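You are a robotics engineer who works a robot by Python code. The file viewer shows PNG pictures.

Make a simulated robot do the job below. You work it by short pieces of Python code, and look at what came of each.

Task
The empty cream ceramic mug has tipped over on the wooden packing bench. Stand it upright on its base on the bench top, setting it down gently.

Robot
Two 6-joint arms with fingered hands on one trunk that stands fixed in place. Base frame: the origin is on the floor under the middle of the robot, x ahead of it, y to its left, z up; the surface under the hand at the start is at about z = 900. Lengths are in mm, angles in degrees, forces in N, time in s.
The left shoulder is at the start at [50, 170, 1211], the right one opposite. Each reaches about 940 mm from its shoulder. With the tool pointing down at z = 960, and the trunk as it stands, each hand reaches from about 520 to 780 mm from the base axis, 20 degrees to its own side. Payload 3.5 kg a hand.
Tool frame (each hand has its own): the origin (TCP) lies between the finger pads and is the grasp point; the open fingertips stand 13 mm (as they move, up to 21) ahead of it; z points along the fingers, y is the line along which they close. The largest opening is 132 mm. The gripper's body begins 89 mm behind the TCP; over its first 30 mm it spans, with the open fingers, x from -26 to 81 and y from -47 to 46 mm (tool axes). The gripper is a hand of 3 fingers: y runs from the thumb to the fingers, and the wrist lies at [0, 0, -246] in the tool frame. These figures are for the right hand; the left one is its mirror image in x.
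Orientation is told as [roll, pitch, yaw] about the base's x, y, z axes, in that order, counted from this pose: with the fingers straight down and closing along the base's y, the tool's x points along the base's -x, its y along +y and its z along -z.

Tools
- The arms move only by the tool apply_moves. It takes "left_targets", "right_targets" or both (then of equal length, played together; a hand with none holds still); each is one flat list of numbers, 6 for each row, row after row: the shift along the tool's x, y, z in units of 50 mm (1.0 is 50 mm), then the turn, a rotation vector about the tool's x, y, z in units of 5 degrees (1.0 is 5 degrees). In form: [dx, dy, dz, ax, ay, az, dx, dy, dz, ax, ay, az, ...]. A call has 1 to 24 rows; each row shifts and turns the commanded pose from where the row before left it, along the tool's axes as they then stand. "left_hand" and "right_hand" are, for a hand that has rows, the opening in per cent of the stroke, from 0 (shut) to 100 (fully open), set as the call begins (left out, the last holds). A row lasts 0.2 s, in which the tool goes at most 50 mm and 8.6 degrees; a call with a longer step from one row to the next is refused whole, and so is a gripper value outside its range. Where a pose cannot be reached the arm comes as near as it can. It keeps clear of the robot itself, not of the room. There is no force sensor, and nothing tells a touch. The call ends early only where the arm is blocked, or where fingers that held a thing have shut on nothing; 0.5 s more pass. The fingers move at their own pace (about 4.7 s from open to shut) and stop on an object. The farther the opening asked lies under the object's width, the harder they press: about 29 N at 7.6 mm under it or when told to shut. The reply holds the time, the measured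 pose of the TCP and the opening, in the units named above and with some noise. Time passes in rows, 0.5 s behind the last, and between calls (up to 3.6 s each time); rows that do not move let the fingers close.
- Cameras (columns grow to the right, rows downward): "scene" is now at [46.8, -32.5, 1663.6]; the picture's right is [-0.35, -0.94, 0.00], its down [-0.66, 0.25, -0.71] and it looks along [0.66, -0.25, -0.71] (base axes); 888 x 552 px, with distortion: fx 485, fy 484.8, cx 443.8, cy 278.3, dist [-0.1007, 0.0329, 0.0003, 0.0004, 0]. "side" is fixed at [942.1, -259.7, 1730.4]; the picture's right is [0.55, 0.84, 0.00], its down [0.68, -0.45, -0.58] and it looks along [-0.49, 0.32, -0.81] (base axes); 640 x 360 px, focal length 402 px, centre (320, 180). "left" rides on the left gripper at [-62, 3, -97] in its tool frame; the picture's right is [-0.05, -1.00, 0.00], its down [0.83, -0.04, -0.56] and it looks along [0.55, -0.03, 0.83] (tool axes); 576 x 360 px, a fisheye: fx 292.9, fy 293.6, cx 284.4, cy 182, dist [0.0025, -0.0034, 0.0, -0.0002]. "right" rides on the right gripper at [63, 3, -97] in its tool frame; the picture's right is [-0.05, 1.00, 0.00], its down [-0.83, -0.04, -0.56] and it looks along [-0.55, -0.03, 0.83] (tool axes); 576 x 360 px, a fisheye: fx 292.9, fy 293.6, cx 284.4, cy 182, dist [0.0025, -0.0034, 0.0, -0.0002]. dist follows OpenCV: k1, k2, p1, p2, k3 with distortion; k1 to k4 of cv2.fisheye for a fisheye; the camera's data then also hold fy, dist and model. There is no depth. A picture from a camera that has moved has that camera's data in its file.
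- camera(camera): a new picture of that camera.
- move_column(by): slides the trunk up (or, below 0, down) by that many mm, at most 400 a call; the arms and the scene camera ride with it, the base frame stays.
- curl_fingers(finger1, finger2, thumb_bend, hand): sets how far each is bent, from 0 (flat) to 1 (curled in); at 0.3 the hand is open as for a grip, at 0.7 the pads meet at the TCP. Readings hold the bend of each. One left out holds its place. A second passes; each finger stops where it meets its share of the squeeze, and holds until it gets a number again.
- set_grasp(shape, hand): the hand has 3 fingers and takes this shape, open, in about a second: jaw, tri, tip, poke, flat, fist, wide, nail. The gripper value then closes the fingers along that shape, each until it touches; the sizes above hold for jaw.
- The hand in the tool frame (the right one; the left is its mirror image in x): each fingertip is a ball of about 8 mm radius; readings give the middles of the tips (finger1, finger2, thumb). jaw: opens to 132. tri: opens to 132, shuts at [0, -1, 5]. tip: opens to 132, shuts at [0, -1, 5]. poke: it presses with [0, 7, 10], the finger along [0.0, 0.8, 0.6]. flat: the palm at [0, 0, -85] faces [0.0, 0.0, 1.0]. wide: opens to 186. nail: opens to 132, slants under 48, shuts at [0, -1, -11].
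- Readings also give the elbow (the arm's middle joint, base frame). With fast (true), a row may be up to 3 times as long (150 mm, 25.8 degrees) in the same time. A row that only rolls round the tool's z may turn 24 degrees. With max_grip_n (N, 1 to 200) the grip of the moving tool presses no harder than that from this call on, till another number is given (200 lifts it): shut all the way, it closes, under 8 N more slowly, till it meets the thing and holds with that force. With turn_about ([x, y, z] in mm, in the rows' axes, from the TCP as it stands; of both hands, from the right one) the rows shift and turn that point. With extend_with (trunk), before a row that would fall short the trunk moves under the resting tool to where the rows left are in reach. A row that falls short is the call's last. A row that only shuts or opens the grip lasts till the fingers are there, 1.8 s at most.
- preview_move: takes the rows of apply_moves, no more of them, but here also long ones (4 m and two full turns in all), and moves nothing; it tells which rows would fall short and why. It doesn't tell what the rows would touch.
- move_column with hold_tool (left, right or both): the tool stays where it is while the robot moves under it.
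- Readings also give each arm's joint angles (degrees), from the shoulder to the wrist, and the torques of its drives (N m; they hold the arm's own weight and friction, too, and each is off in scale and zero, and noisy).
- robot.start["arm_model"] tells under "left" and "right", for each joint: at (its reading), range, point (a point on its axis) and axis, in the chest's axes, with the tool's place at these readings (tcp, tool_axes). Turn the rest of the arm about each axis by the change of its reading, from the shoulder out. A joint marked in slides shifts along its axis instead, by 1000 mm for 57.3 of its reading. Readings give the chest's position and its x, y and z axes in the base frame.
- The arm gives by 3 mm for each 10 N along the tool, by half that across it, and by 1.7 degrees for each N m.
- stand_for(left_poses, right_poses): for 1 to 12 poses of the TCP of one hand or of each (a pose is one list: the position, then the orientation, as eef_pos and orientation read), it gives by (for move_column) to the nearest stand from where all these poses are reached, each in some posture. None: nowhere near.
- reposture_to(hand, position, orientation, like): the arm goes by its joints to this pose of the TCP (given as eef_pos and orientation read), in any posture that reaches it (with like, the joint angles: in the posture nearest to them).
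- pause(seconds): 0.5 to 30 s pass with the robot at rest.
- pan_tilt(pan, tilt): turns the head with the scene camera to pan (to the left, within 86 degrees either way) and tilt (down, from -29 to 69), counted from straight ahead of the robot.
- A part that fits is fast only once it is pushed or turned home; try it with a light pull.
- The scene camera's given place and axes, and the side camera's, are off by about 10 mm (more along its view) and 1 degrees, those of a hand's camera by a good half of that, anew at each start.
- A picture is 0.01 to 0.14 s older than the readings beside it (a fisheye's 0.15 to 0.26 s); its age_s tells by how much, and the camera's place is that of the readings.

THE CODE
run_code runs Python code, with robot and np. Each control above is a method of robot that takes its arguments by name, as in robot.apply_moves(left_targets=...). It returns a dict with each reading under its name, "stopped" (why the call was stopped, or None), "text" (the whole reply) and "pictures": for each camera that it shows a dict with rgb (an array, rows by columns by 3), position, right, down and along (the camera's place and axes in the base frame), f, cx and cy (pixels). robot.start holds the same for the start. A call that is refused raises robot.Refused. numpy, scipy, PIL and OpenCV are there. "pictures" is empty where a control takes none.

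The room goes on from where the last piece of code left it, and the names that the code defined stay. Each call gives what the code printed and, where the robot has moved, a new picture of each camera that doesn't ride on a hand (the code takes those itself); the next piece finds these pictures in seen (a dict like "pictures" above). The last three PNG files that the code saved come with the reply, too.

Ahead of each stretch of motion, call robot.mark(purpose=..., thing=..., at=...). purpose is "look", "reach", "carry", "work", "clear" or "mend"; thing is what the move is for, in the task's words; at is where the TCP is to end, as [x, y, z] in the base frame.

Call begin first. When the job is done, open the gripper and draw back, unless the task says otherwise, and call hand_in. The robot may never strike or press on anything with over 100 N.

Request:
begin()

```text
The code runs in /workdir/runs/start0.
t: 0.0
left_eef_pos: [635.7, 210.0, 1230.1]
left_orientation: [0.0, 0.0, -0.1]
left_grip_width: 132.0
left_shape: jaw
left_bend: [0.3, 0.3, 0.3]
left_fingertips: [[-12.5, 74.3, 5.8], [12.5, 74.3, 4.5], [0.1, -74.0, 3.7]]
left_joint angles: [3.9, 114.4, 0.0, 12.9, 0.0, -114.4, 86.1]
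left_joint torques: [0.33, 9.29, 0.18, 14.64, 0.02, 0.07, 0.02]
left_elbow: [543.9, 204.1, 1435.6]
right_eef_pos: [615.0, -262.4, 1230.3]
right_orientation: [0.0, 0.1, 0.0]
right_grip_width: 131.8
right_shape: jaw
right_bend: [0.3, 0.3, 0.3]
right_fingertips: [[12.2, 74.1, 4.4], [-11.6, 74.0, 5.2], [0.0, -75.5, 4.0]]
right_joint angles: [9.3, 114.9, 0.0, 12.1, 0.0, -114.9, -99.2]
right_joint torques: [-0.33, 11.6, 0.25, 10.9, 0.01, -0.24, -0.06]
right_elbow: [525.6, -249.2, 1434.4]
trunk travel left (down, up): [-696.0, 14.0]
chest position: [-0.4, 0.1, 1210.0]
chest axes: [[1.0, 0.0, -0.0003], [0.0, 1.0, 0.0001], [0.0003, -0.0001, 1.0]]
head pan, tilt: [-20.6, 44.8]
at 0 s; pictures: scene, side
```

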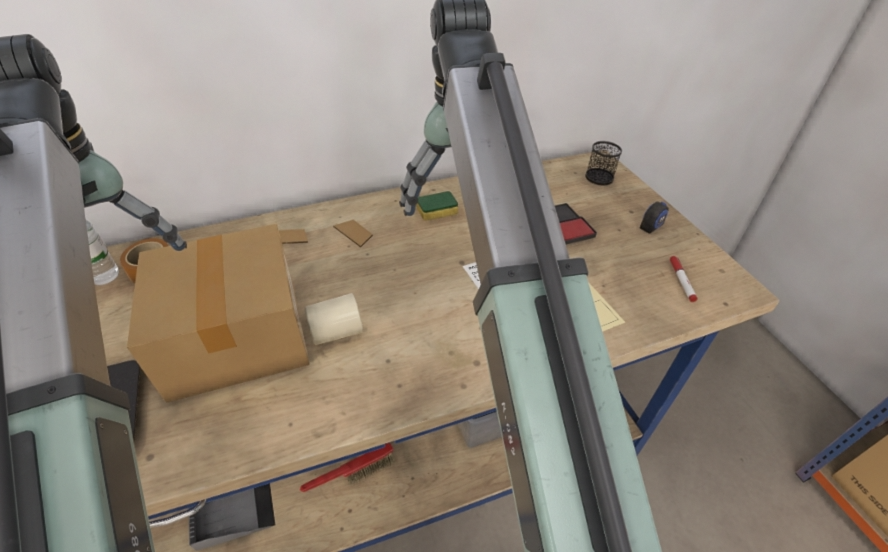

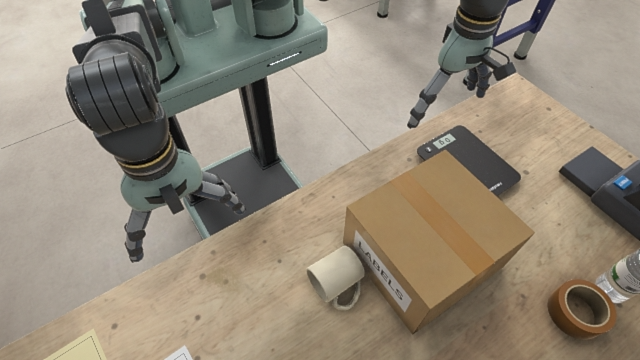

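```python
from PIL import Image
import cv2, json
print(robot.start.keys())
print(robot.start['arm_model'])
P={}
for c in ['scene','side','left','right']:
    r=robot.camera(camera=c)
    P[c]=r['pictures'][c]
    print(c,{k:v for k,v in P[c].items() if k!='rgb'})
def crop(p,box,s,name):
    im=Image.fromarray(p['rgb']).crop(box)
    im=im.resize((im.width*s,im.height*s),Image.BICUBIC); im.save(name)
crop(P['scene'],(280,270,400,370),8,'a.png')
crop(P['side'],(285,225,405,325),8,'b.png')
Image.fromarray(np.vstack([P['left']['rgb'],P['right']['rgb']])).resize((1152,1440)).save('c.png')
```

```text
dict_keys(['stopped', 'text', 't', 'left_eef_pos', 'left_orientation', 'left_grip_width', 'left_shape', 'left_bend', 'left_fingertips', 'left_joint angles', 'left_joint torques', 'left_elbow', 'right_eef_pos', 'right_orientation', 'right_grip_width', 'right_shape', 'right_bend', 'right_fingertips', 'right_joint angles', 'right_joint torques', 'right_elbow', 'trunk travel left (down, up)', 'chest position', 'chest axes', 'head pan, tilt', 'pictures', 'arm_model'])
{'left': {'at': [3.89, 114.36, 0.01, 12.87, 0.0, -114.36, 86.11], 'range': [[-107.0, 107.0], [38.0, 138.0], [0.0, 0.0], [0.0, 16.0], [-164.0, 164.0], [-115.0, 115.0], [-172.0, 172.0]], 'point': [[49.7, 170.1, -129.3], [49.6, 170.1, 0.7], [322.3, 188.6, 124.5], [544.6, 203.8, 225.5], [544.6, 203.8, 225.5], [635.4, 209.9, 266.8], [635.5, 209.9, 201.8]], 'axis': [[-0.0003, 0.0001, 1.0], [0.0679, -0.9977, 0.0001], [0.0, 0.0, 0.0], [0.9087, 0.0618, 0.4128], [-0.9087, -0.0618, -0.4128], [0.0679, -0.9977, 0.0], [-0.0003, 0.0, 1.0]], 'slides': [False, False, False, True, False, False, False], 'tcp': [635.5, 209.9, 20.5], 'tool_axes': [[-1.0, 0.0, -0.0003], [0.0, 1.0, 0.0], [0.0003, 0.0, -1.0]]}, 'right': {'at': [9.29, 114.89, 0.0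, 12.13, 0.04, -114.87, -99.25], 'range': [[-107.0, 107.0], [38.0, 138.0], [0.0, 0.0], [0.0, 16.0], [-164.0, 164.0], [-115.0, 115.0], [-172.0, 172.0]], 'point': [[49.7, -169.9, -129.3], [49.6, -169.9, 0.7], [318.2, -213.8, 127.1], [525.6, -247.8, 224.7], [525.6, -247.8, 224.7], [615.1, -262.4, 266.8], [615.2, -262.4, 201.8]], 'axis': [[0.0003, -0.0001, -1.0], [-0.1614, -0.9869, 0.0], [0.0, 0.0, 0.0], [0.8951, -0.1464, 0.4212], [0.8951, -0.1464, 0.4212], [-0.1611, -0.9869, -0.0006], [0.0008, 0.0005, -1.0]], 'slides': [False, False, False, True, False, False, False], 'tcp': [615.3, -262.3, 20.5], 'tool_axes': [[-1.0, 0.0004, -0.0008], [0.0004, 1.0, 0.0005], [0.0008, 0.0005, -1.0]]}}
scene {'position': array([  46.8,  -32.5, 1663.6]), 'right': array([-0.3511, -0.9363,  0.    ]), 'down': array([-0.6603,  0.2476, -0.709 ]), 'along': array([ 0.6639, -0.249 , -0.7052]), 'f': 485.0, 'cx': 443.8, 'cy': 278.3, 'fy': 484.8, 'dist': array([-0.1007,  0.0329,  0.0003,  0.0004,  0.    ]), 'model': 'radial', 'age_s': 0.103}
side {'position': array([ 942.1, -259.7, 1730.4]), 'right': array([0.5475, 0.8368, 0.    ]), 'down': array([ 0.6808, -0.4454, -0.5814]), 'along': array([-0.4865,  0.3183, -0.8136]), 'f': 402.5, 'cx': 320.0, 'cy': 180.0, 'age_s': 0.095}
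left {'position': array([ 698.3,  213. , 1327.5]), 'right': array([ 5.180e-02, -9.987e-01,  3.000e-04]), 'down': array([-0.8307, -0.043 ,  0.5552]), 'along': array([-0.5544, -0.029 , -0.8318]), 'f': 292.9, 'cx': 284.4, 'cy': 182.0, 'fy': 293.6, 'dist': array([ 0.0025, -0.0034,  0.    , -0.0002]), 'model': 'fisheye', 'age_s': 0.255}
right {'position': array([ 552.4, -259.5, 1326.4]), 'right': array([5.170e-02, 9.986e-01, 6.000e-04]), 'down': array([ 0.8302, -0.0433,  0.5558]), 'along': array([ 0.555 , -0.0282, -0.8313]), 'f': 292.9, 'cx': 284.4, 'cy': 182.0, 'fy': 293.6, 'dist': array([ 0.0025, -0.0034,  0.    , -0.0002]), 'model': 'fisheye', 'age_s': 0.235}
at 0 s; pictures: a.png, b.png, c.png
```

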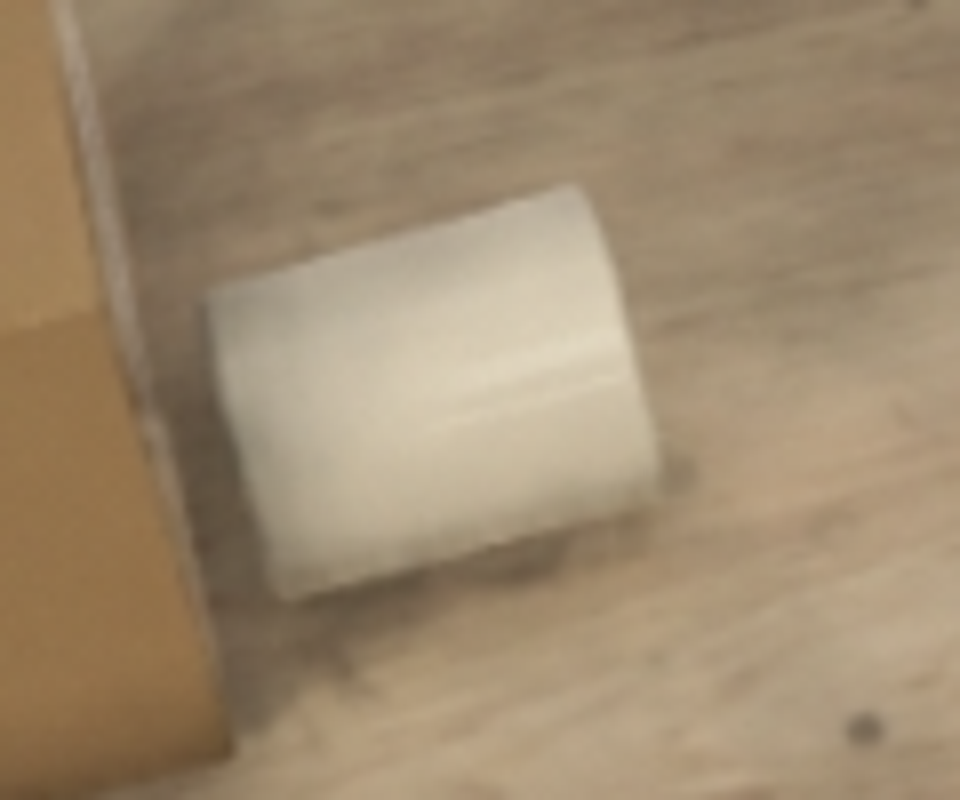

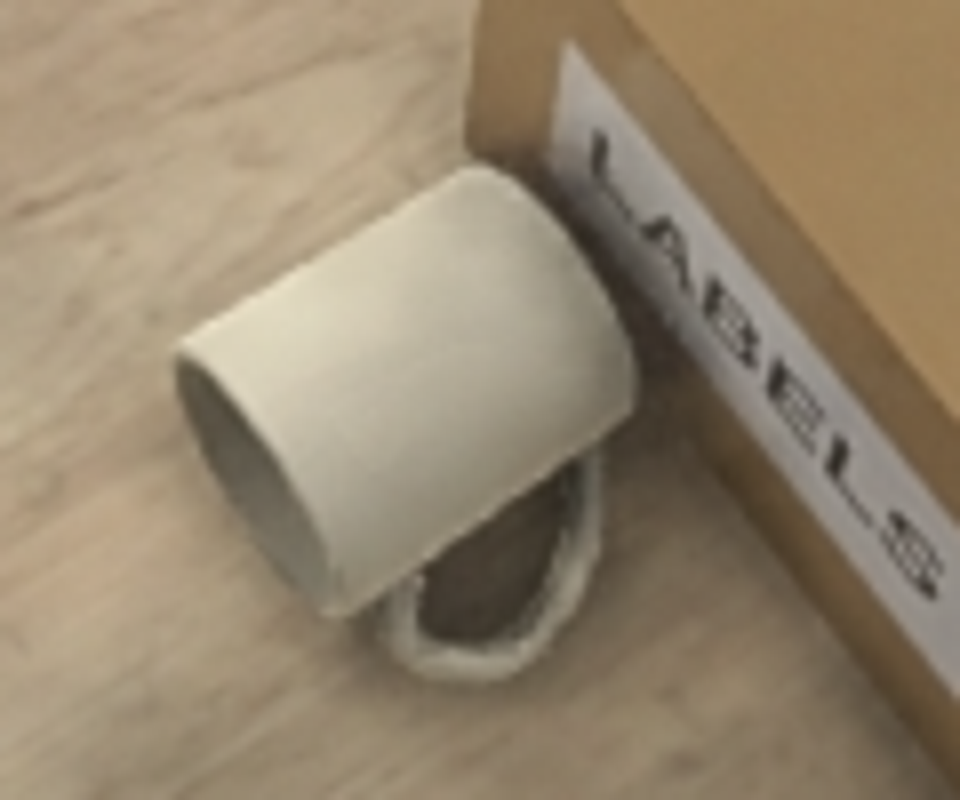

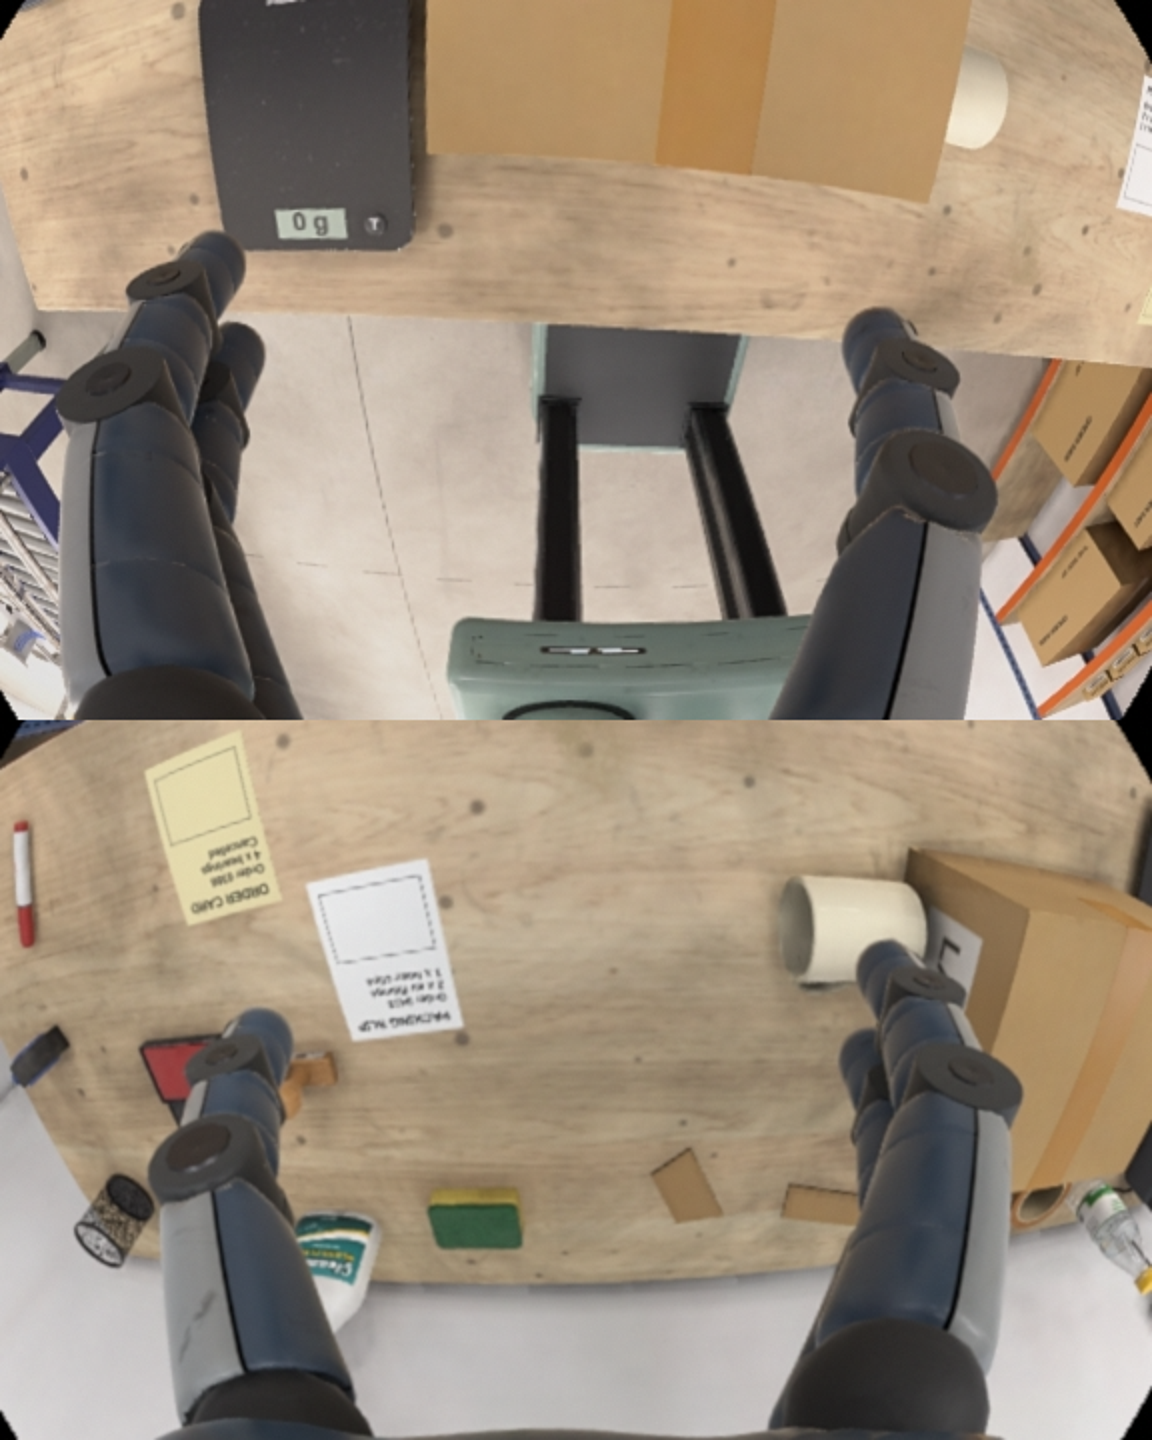

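```python
from scipy.spatial.transform import Rotation as Rot
from scipy.optimize import least_squares
def proj(p,X):
    X=np.atleast_2d(np.array(X,float))-p['position']
    x=X@p['right'];y=X@p['down'];z=X@p['along']
    f=p['f'];fy=p.get('fy',f);m=p.get('model')
    if m=='fisheye':
        r=np.hypot(x,y);th=np.arctan2(r,z);k=p['dist']
        td=th*(1+k[0]*th**2+k[1]*th**4+k[2]*th**6+k[3]*th**8)
        a=x/np.maximum(r,1e-9)*td;b=y/np.maximum(r,1e-9)*td
    else:
        a=x/z;b=y/z
        if m=='radial':
            k1,k2,p1,p2,k3=p['dist'];r2=a*a+b*b;s=1+k1*r2+k2*r2**2+k3*r2**3
            a,b=a*s+2*p1*a*b+p2*(r2+2*a*a),b*s+p1*(r2+2*b*b)+2*p2*a*b
    return np.c_[f*a+p['cx'],fy*b+p['cy']]
def ray(p,uv):
    f=p['f'];fy=p.get('fy',f);m=p.get('model')
    K=np.array([[f,0,p['cx']],[0,fy,p['cy']],[0,0,1]])
    pt=np.array(uv,float).reshape(1,1,2)
    if m=='fisheye': a,b=cv2.fisheye.undistortPoints(pt,K,np.array(p['dist'])).ravel()
    elif m=='radial': a,b=cv2.undistortPoints(pt,K,np.array(p['dist'])).ravel()
    else: a,b=(uv[0]-p['cx'])/f,(uv[1]-p['cy'])/fy
    d=a*p['right']+b*p['down']+p['along'];return d/np.linalg.norm(d)
def onz(p,uv,z):
    d=ray(p,uv);return p['position']+d*(z-p['position'][2])/d[2]
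def tri(obs):
    A=np.zeros((3,3));b=np.zeros(3)
    for p,uv in obs:
        d=ray(p,uv);M=np.eye(3)-np.outer(d,d);A+=M;b+=M@p['position']
    X=np.linalg.solve(A,b)
    return X.round(1),[np.linalg.norm(np.cross(X-p['position'],ray(p,uv))).round(1) for p,uv in obs]
S,D,L,R=P['scene'],P['side'],P['left'],P['right']
crop(R,(370,50,490,150),8,'a.png')
crop(S,(100,180,520,440),3,'b.png')
crop(D,(160,130,560,360),3,'c.png')
print('box corner bottom',tri([(S,(309,364)),(R,(454,65)),(D,(343,243))]))
print('box corner top',tri([(S,(293.5,309)),(R,(515,94)),(D,(346,207)),(L,(464,101))]))
print('box top near left',tri([(S,(128,346)),(D,(445,150)),(L,(213,76))]))
print('box top far right',tri([(S,(277,225)),(D,(430,309))]))
print('knot',tri([(S,(388,361)),(R,(374.5,30.5)),(L,(542.5,115))]))
```

```text
box corner bottom (array([627.5,  12.4, 906.2]), [np.float64(9.4), np.float64(6.9), np.float64(3.7)])
box corner top (array([ 628.1,   12.1, 1057.5]), [np.float64(7.6), np.float64(6.3), np.float64(5.9), np.float64(5.2)])
box top near left (array([ 632.8,  271.3, 1072.2]), [np.float64(5.3), np.float64(9.1), np.float64(5.4)])
box top far right (array([ 863.9,   11.9, 1067. ]), [np.float64(3.2), np.float64(3.2)])
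knot (array([ 587. , -151.6,  981.3]), [np.float64(54.8), np.float64(10.2), np.float64(59.5)])
at 0 s; pictures: a.png, b.png, c.png
```

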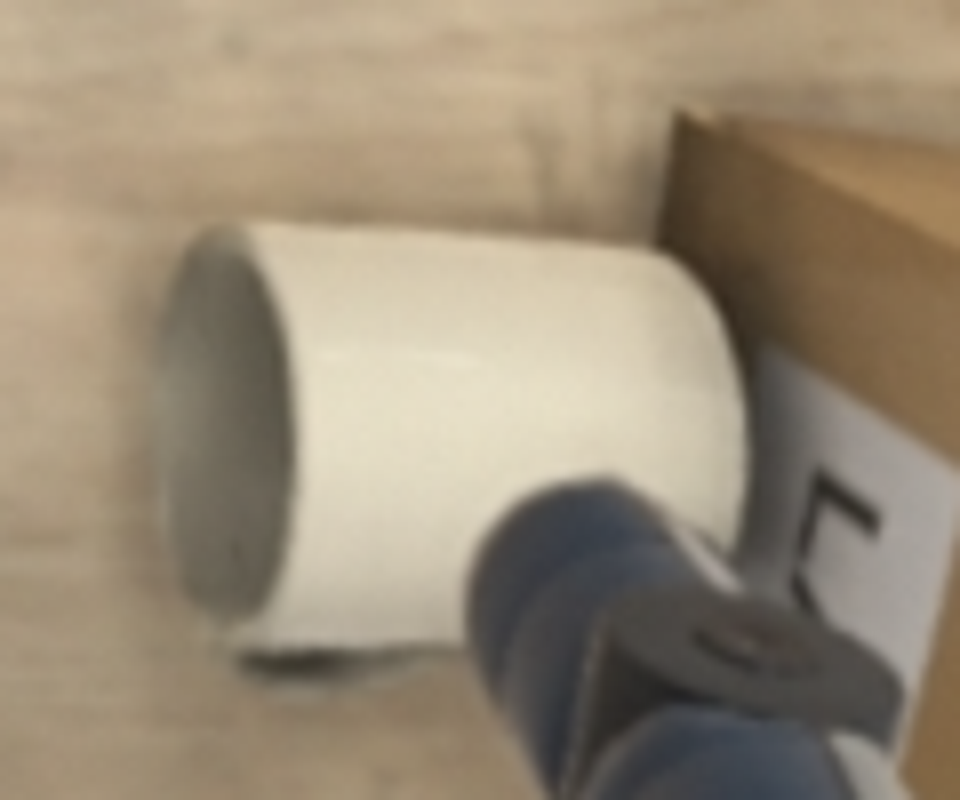

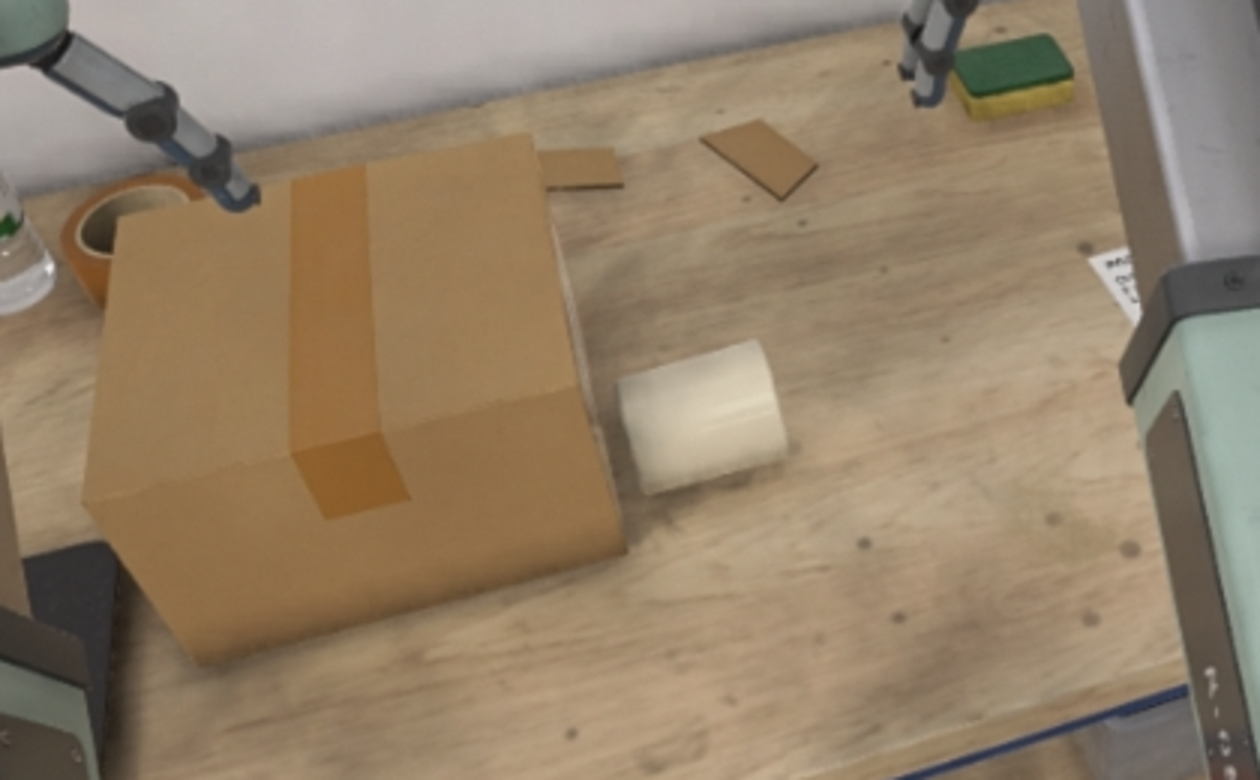

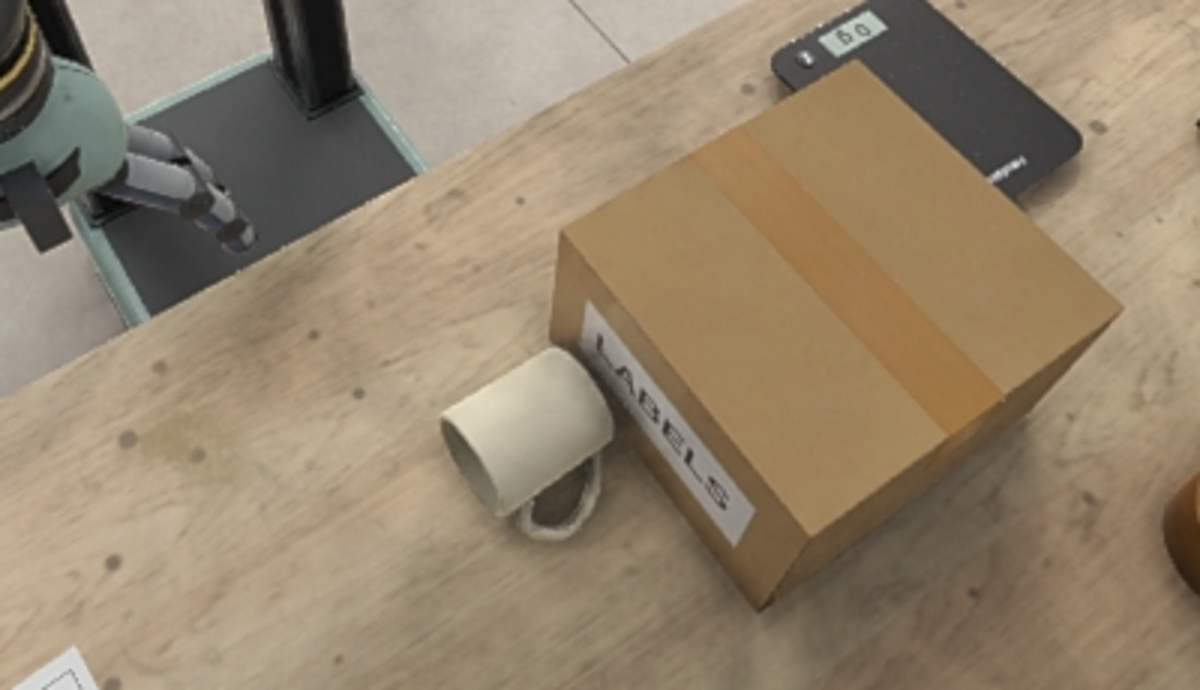

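```python
def ortho(p,z=900,x0=400,x1=1100,y0=-600,y1=500,s=1):
    xs=np.arange(x1,x0,-1/s);ys=np.arange(y1,y0,-1/s)
    Y,X=np.meshgrid(ys,xs)
    uv=proj(p,np.c_[X.ravel(),Y.ravel(),np.full(X.size,z)]).astype(np.float32)
    return cv2.remap(p['rgb'],uv[:,0].reshape(X.shape),uv[:,1].reshape(X.shape),cv2.INTER_CUBIC)
# average several frames
def avg(c,n=6):
    ps=[robot.camera(camera=c)['pictures'][c] for i in range(n)]
    p=dict(ps[0]);p['rgb']=np.mean([q['rgb'].astype(float) for q in ps],0).round().astype(np.uint8)
    for k in ['position','right','down','along']: p[k]=np.mean([q[k] for q in ps],0)
    return p
S,D,L,R=[avg(c) for c in ['scene','side','left','right']]
Image.fromarray(np.vstack([ortho(S),ortho(D)])).save('a.png')
Image.fromarray(np.vstack([ortho(R),ortho(L)])).save('b.png')
```

```text
at 0 s; pictures: a.png, b.png
```

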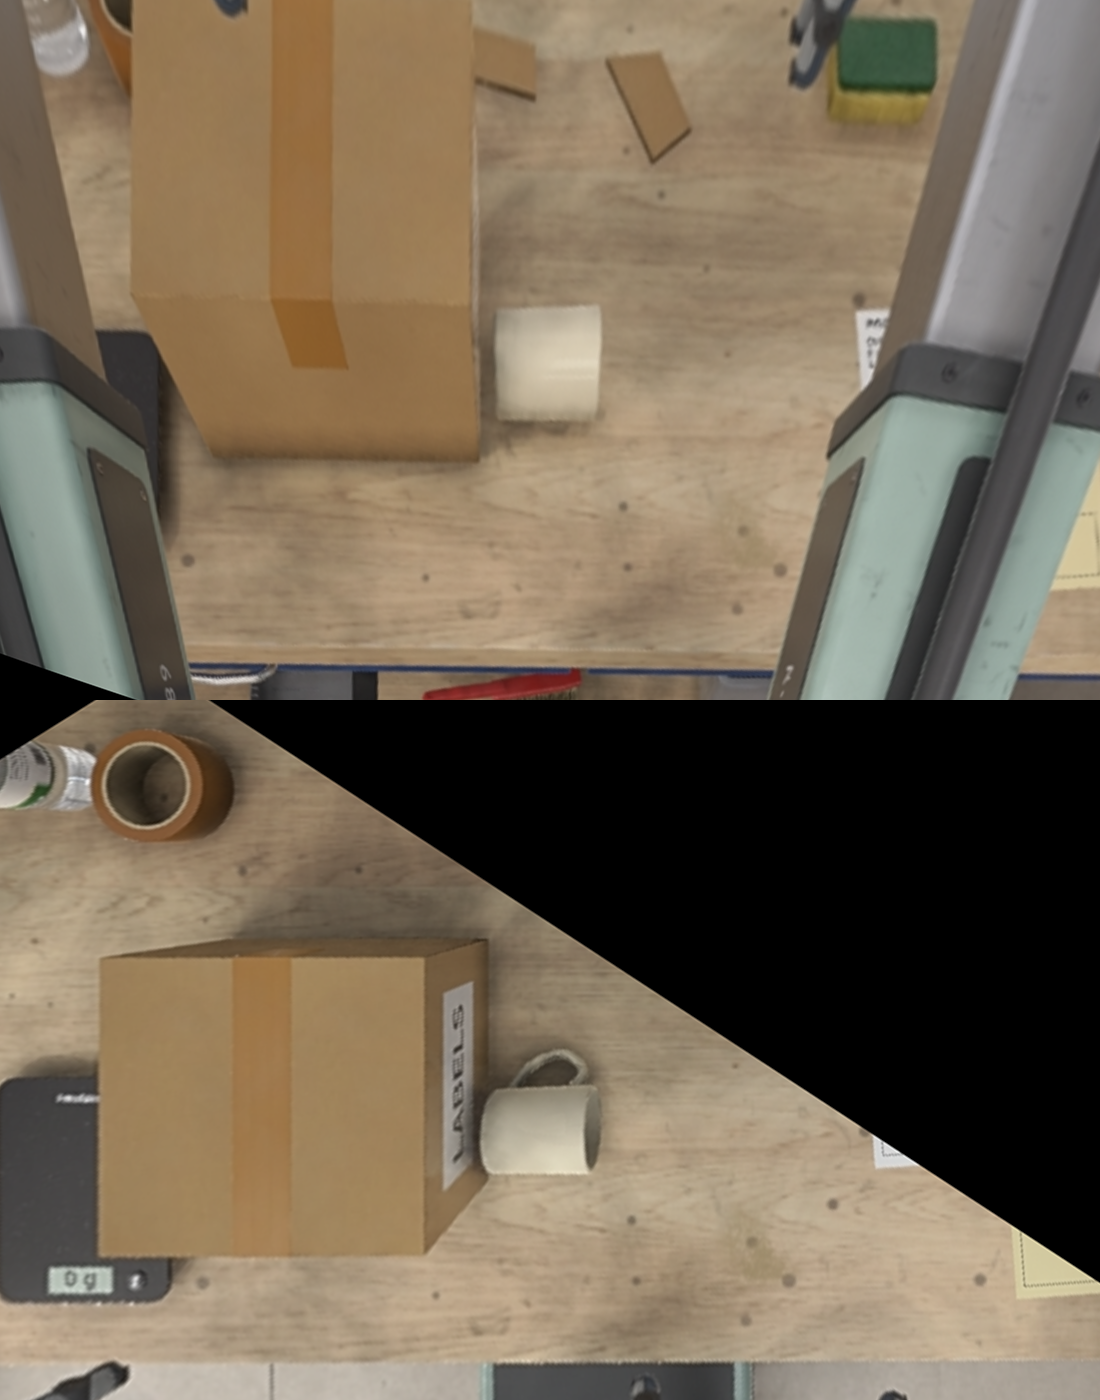

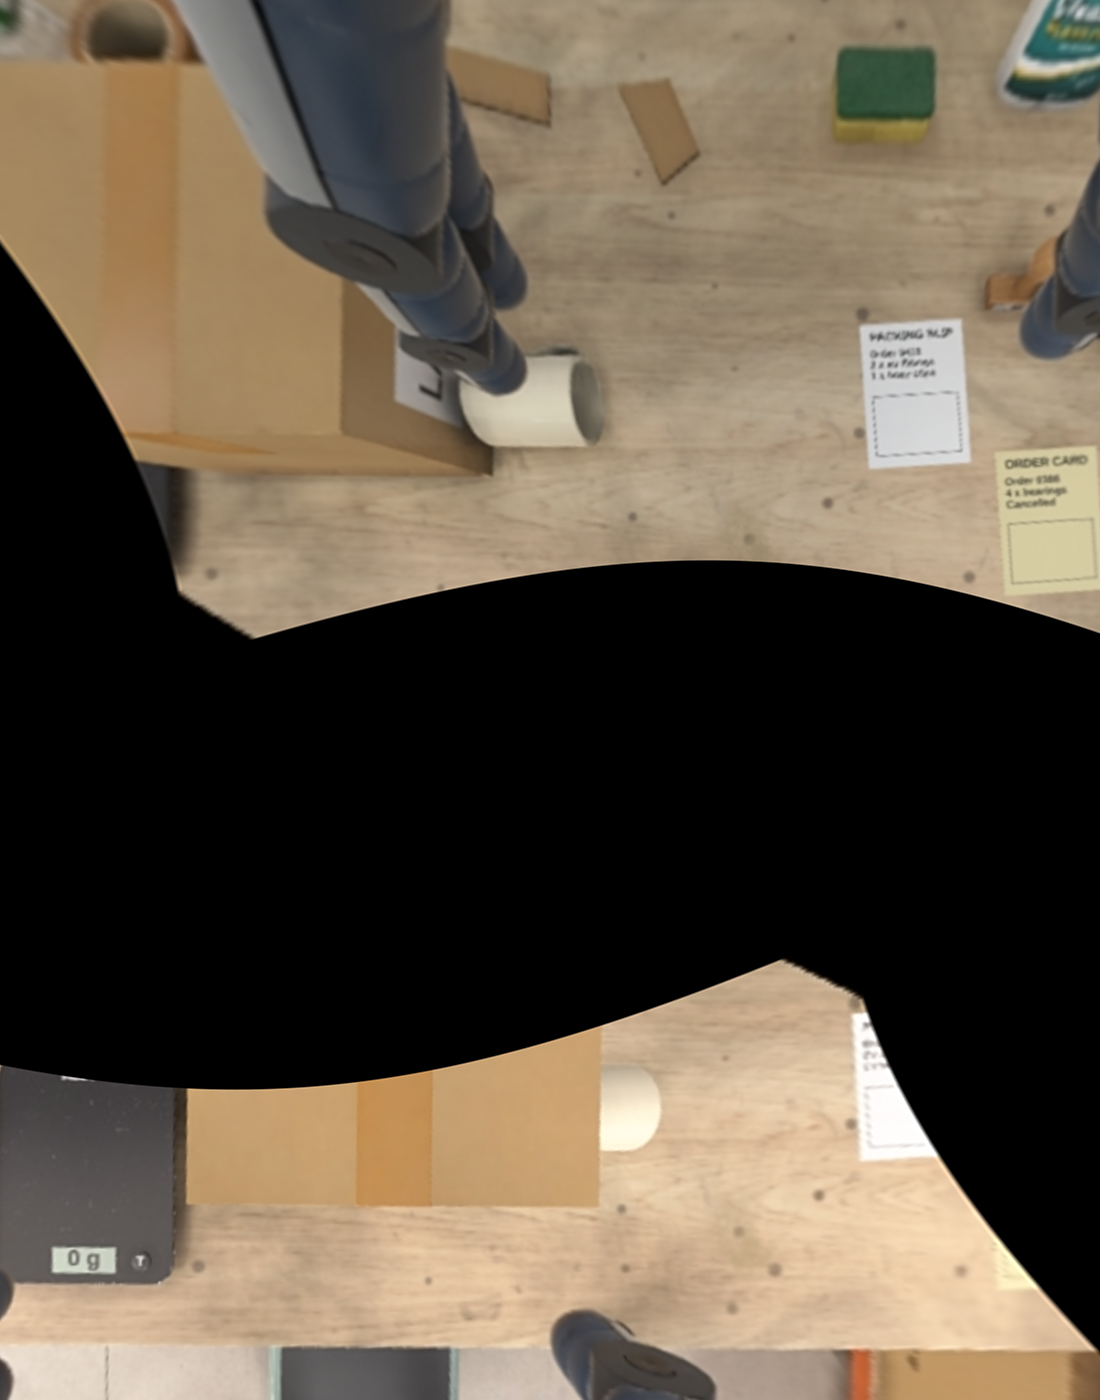

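```python
cams={'S':S,'D':D,'R':R,'L':L}
kn={ 'A':{'S':(623,506),'D':(631,520),'R':(632,516),'L':(621,509)},
 'B':{'S':(627,567),'D':(636,580),'L':(625,568)},
 'C':{'S':(743,530),'D':(752,542),'R':(749,539),'L':(739,531)},
 'E':{'S':(780,570),'D':(789,580),'L':(775,570)},
 'F':{'S':(737,609),'D':(745,620),'L':(732,608)},
 'G':{'S':(425,577),'D':(435,595),'L':(428,580)},
 'H':{'S':(188,560),'D':(202,582),'R':(211,573),'L':(198,566)},
 'I':{'D':(832,504),'R':(827,503),'L':(819,495)},
 'J':{'D':(979,579),'R':(969,577),'L':(961,571)},
 'K':{'S':(859,299),'R':(862,314)},
 'M':{'S':(661,194),'R':(671,215)},
 'N':{'S':(706,268),'R':(714,286)},
 'O':{'S':(728,353),'D':(735,365),'R':(735,367),'L':(727,358)},
}
def refine(p,c,r):
    g=ortho(p).astype(float).mean(2)
    d=cv2.GaussianBlur(g,(0,0),9)-cv2.GaussianBlur(g,(0,0),2.5)
    w=d[r-7:r+8,c-7:c+8];w=np.maximum(w-w.max()*0.5,0)
    yy,xx=np.mgrid[-7:8,-7:8]
    return c+(w*xx).sum()/w.sum(),r+(w*yy).sum()/w.sum()
obs=[]
for k,v in kn.items():
    for c,(a,b) in v.items():
        a,b=refine(cams[c],a,b)
        obs.append((k,c,proj(cams[c],[1100-b,500-a,900])[0]))
R0=np.diag([-1.,1,-1])
def ori2R(o): return Rot.from_euler('xyz',o,degrees=True).as_matrix()@R0
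def R2ori(M): return Rot.from_matrix(M@R0).as_euler('xyz',degrees=True)
st=robot.start
tips={h:[np.array(st[h+'_eef_pos'])+ori2R(st[h+'_orientation'])@np.array(t) for t in st[h+'_fingertips']] for h in ['left','right']}
def adj(p,v):
    q=dict(p);M=Rot.from_rotvec(np.radians(v[3:6])).as_matrix()
    q['position']=p['position']+v[:3]
    for k in ['right','down','along']: q[k]=M@p[k]
    return q
names=list(kn);cn=list(cams)
def res(v):
    cs={c:adj(cams[c],v[6*i:6*i+6]) for i,c in enumerate(cn)}
    z=v[24];pts=v[25:].reshape(-1,2);r=[]
    for k,c,uv in obs: r+=list((proj(cs[c],[*pts[names.index(k)],z])[0]-uv)/0.4)
    for i,c in enumerate(cn):
        s=1 if c in 'SD' else 0.55
        r+=list(v[6*i:6*i+3]/(7*s))+list(v[6*i+3:6*i+6]/(0.6*s))
    r.append((z-900)/15)
    return np.array(r)
v0=np.r_[np.zeros(24),900,np.ravel([[1100-list(kn[k].values())[0][1],500-list(kn[k].values())[0][0]] for k in names])]
sol=least_squares(res,v0);print(sol.cost,sol.x[:24].reshape(4,6).round(2),sol.x[24],np.sqrt(np.diag(np.linalg.inv(sol.jac.T@sol.jac)))[24:27])
C={c:adj(cams[c],sol.x[6*i:6*i+6]) for i,c in enumerate(cn)}
def over(p,box,s,pts=[],lines=[]):
    im=np.array(Image.fromarray(p['rgb']).crop(box).resize(((box[2]-box[0])*s,(box[3]-box[1])*s),Image.BICUBIC))
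    tf=lambda X:((proj(p,X)-np.array(box[:2])+0.5)*s).round().astype(np.int32)
    for X in pts:
        u=tf(X)[0];rr=8*p['f']/np.linalg.norm(X-p['position'])*s
        cv2.circle(im,tuple(map(int,u)),int(rr),(255,0,0),1)
    for l in lines: cv2.polylines(im,[tf(l)],False,(255,0,0),1)
    return im
allt=tips['left']+tips['right']
Image.fromarray(over(C['S'],(130,150,450,280),4,allt)).save('a.png')
Image.fromarray(over(C['D'],(100,50,520,280),3,allt)).save('b.png')
Image.fromarray(np.vstack([over(C['R'],(0,0,576,300),2,tips['right']),over(C['L'],(0,0,576,300),2,tips['left'])])).save('c.png')
```

```text
9.144804737308027 [[ -5.     6.42 -10.36  -1.03   0.07  -0.02]
 [  3.02  -2.99  -2.77   0.03  -0.38  -0.45]
 [  1.45  -0.2    5.65  -0.28  -0.22   0.08]
 [ -0.85  -0.84  -1.09  -0.13   0.16   0.16]] 890.9464571044927 [4.4218955  2.80358211 2.72845737]
at 0 s; pictures: a.png, b.png, c.png
```

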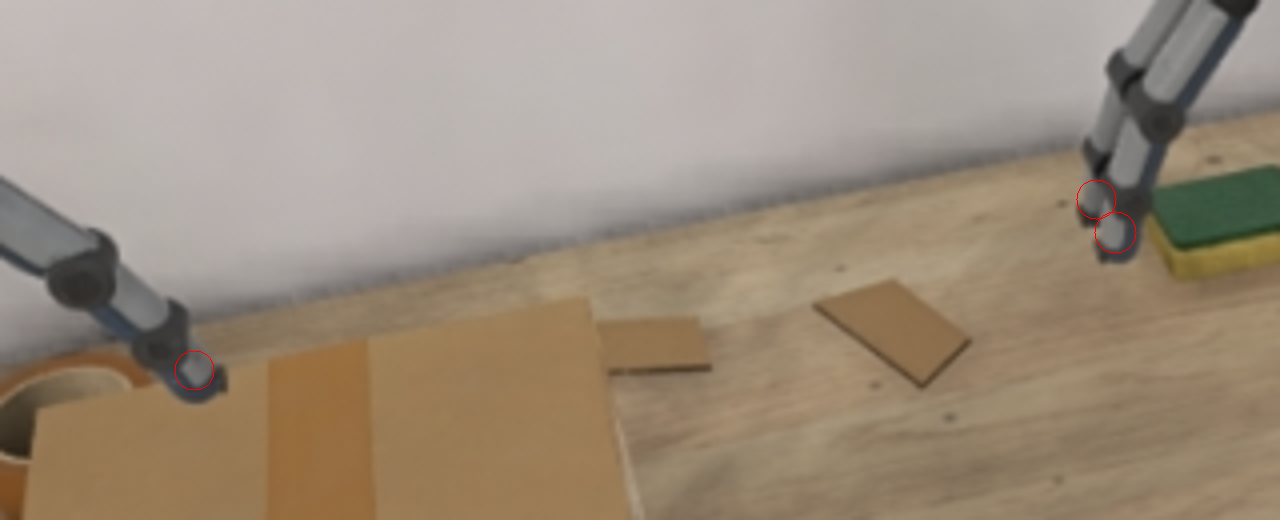

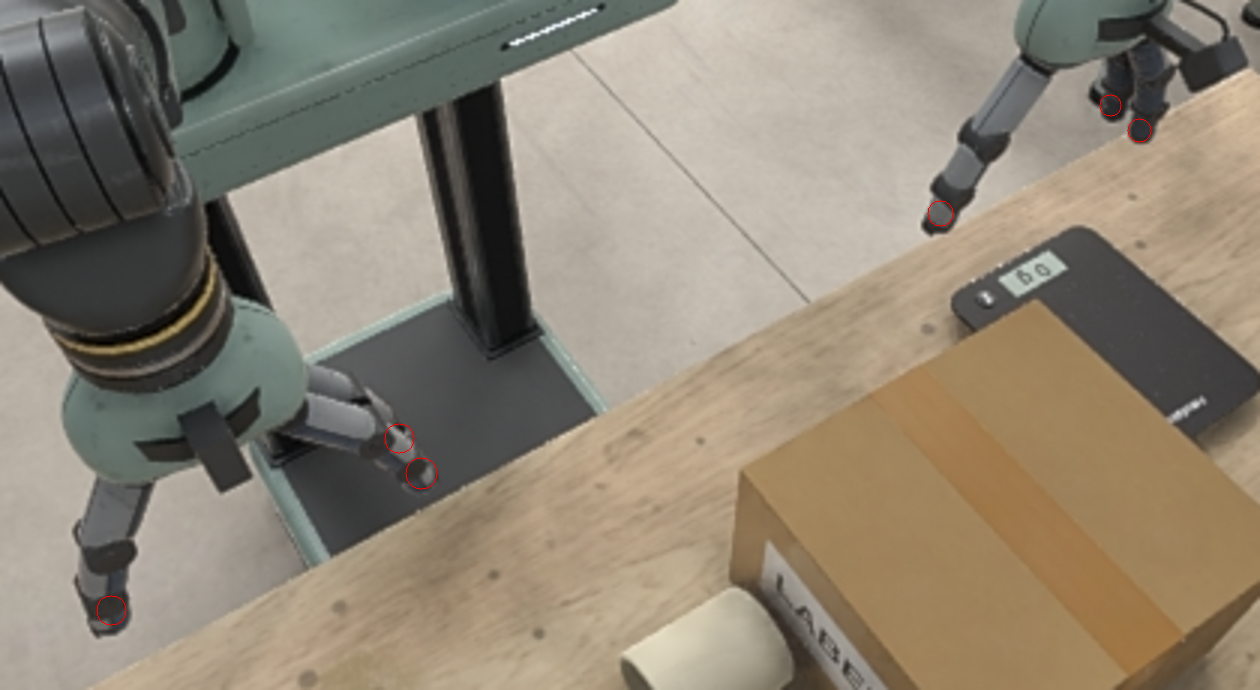

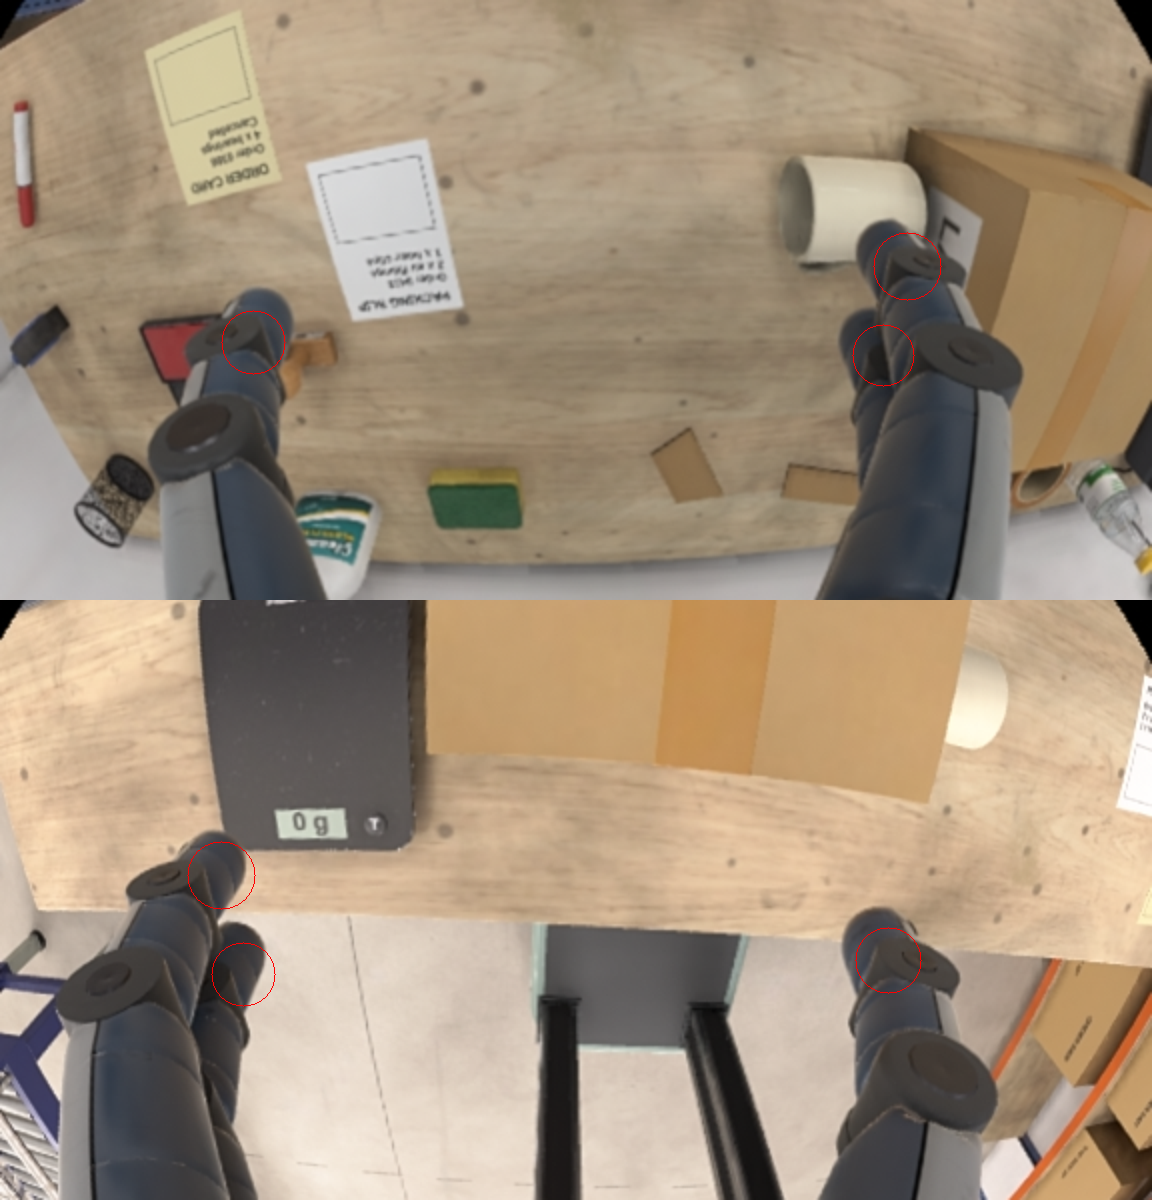

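```python
def px(box,s,pts): return np.array(pts,float)/s+np.array(box[:2])-0.5
bS,bD,bR=(280,270),(285,225),(370,50)
E={'S':{'rim':px(bS,8,[(582,190),(612,270),(638,370),(660,470)]),'base':px(bS,8,[(208,310),(222,400),(250,500),(275,585)]),'side':px(bS,8,[(260,278),(400,235),(540,192),(330,592),(470,552),(620,508)])},
 'D':{'rim':px(bD,8,[(176,380),(205,470),(260,555),(320,612),(330,520),(285,430),(225,368)]),'base':px(bD,8,[(510,177),(570,240),(620,320),(637,380)]),'side':px(bD,8,[(230,313),(330,251),(440,182),(400,580),(500,507),(600,438)])},
 'R':{'rim':px(bR,8,[(155,420),(170,300),(175,570),(265,265),(298,380),(298,500),(272,600)]),'base':px(bR,8,[(700,285),(735,360),(750,450)]),'side':px(bR,8,[(300,223),(450,232),(620,247),(300,650),(440,648)])}}
def mugframe(m):
    c=m[:3];a=np.array([np.sin(np.radians(m[3])),-np.cos(np.radians(m[3])),0]);return c,a
def circ(c,a,r,n=200):
    u=np.cross(a,[0.3,0.2,1] if abs(a[2])<.8 else [1,0,0]);u/=np.linalg.norm(u);w=np.cross(a,u);t=np.linspace(0,2*np.pi,n)
    return c+r*(np.outer(np.cos(t),u)+np.outer(np.sin(t),w))
def mres(m,CC,E):
    c,a=mugframe(m);r,h=m[4:6];o=[]
    for k,e in E.items():
        p=CC[k]
        for nm,cc in [('rim',c+a*h/2),('base',c-a*h/2)]:
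            uv=proj(p,circ(cc,a,r,2000))
            for q in e.get(nm,[]): o.append(np.linalg.norm(uv-q,axis=1).min())
        for q in e['side']:
            d=ray(p,q);n=np.cross(d,a);n/=np.linalg.norm(n)
            o.append((abs((c-p['position'])@n)-r)*p['f']/np.linalg.norm(c-p['position']))
    return np.array(o)
ms=least_squares(mres,[680,-50,935,0,40,95],args=(C,E),diff_step=1e-4);m=ms.x;print(m.round(1),ms.cost)
c,a=mugframe(m);ls=[circ(c+a*m[5]/2,a,m[4]),circ(c-a*m[5]/2,a,m[4])]
Image.fromarray(np.hstack([over(C['S'],(280,270,400,370),5,lines=ls),over(C['D'],(285,225,405,325),5,lines=ls),over(C['R'],(370,50,490,150),5,lines=ls)])).save('a.png')
for q in px(bD,8,[(470,680),(530,660),(400,640),(590,560),(585,460),(400,590)]): print(onz(C['D'],q,897).round(1))
print('box corner bottom',tri([(C['S'],(308.5,363.5)),(C['R'],(454.5,63.5)),(C['D'],(343,243))]))
print('box corner top',tri([(C['S'],(292.5,308.5)),(C['R'],(514,94)),(C['D'],(346.3,206.5)),(C['L'],(464,101))]))
print('box top far right',tri([(C['S'],(276.5,224)),(C['D'],(429.5,308.5))]))
print('box bottom far right',onz(C['D'],(412.7,333),891))
```

```text
[ 6.922e+02 -5.210e+01  9.296e+02  9.000e-01  3.990e+01  9.360e+01] 8.884519033559098
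[756.6 -75.5 897. ]
[761.  -59.6 897. ]
[738.1 -84.6 897. ]
[748.4 -30.9 897. ]
[725.8 -15.6 897. ]
[727.4 -77.1 897. ]
box corner bottom (array([630.6,  14.1, 891.8]), [np.float64(0.5), np.float64(1.2), np.float64(0.9)])
box corner top (array([ 629.6,   11.9, 1051.3]), [np.float64(1.1), np.float64(1.1), np.float64(0.9), np.float64(1.8)])
box top far right (array([ 870.3,   11.5, 1050.5]), [np.float64(0.3), np.float64(0.3)])
box bottom far right [870.71370474  14.64920588 891.        ]
at 0 s; pictures: a.png
```

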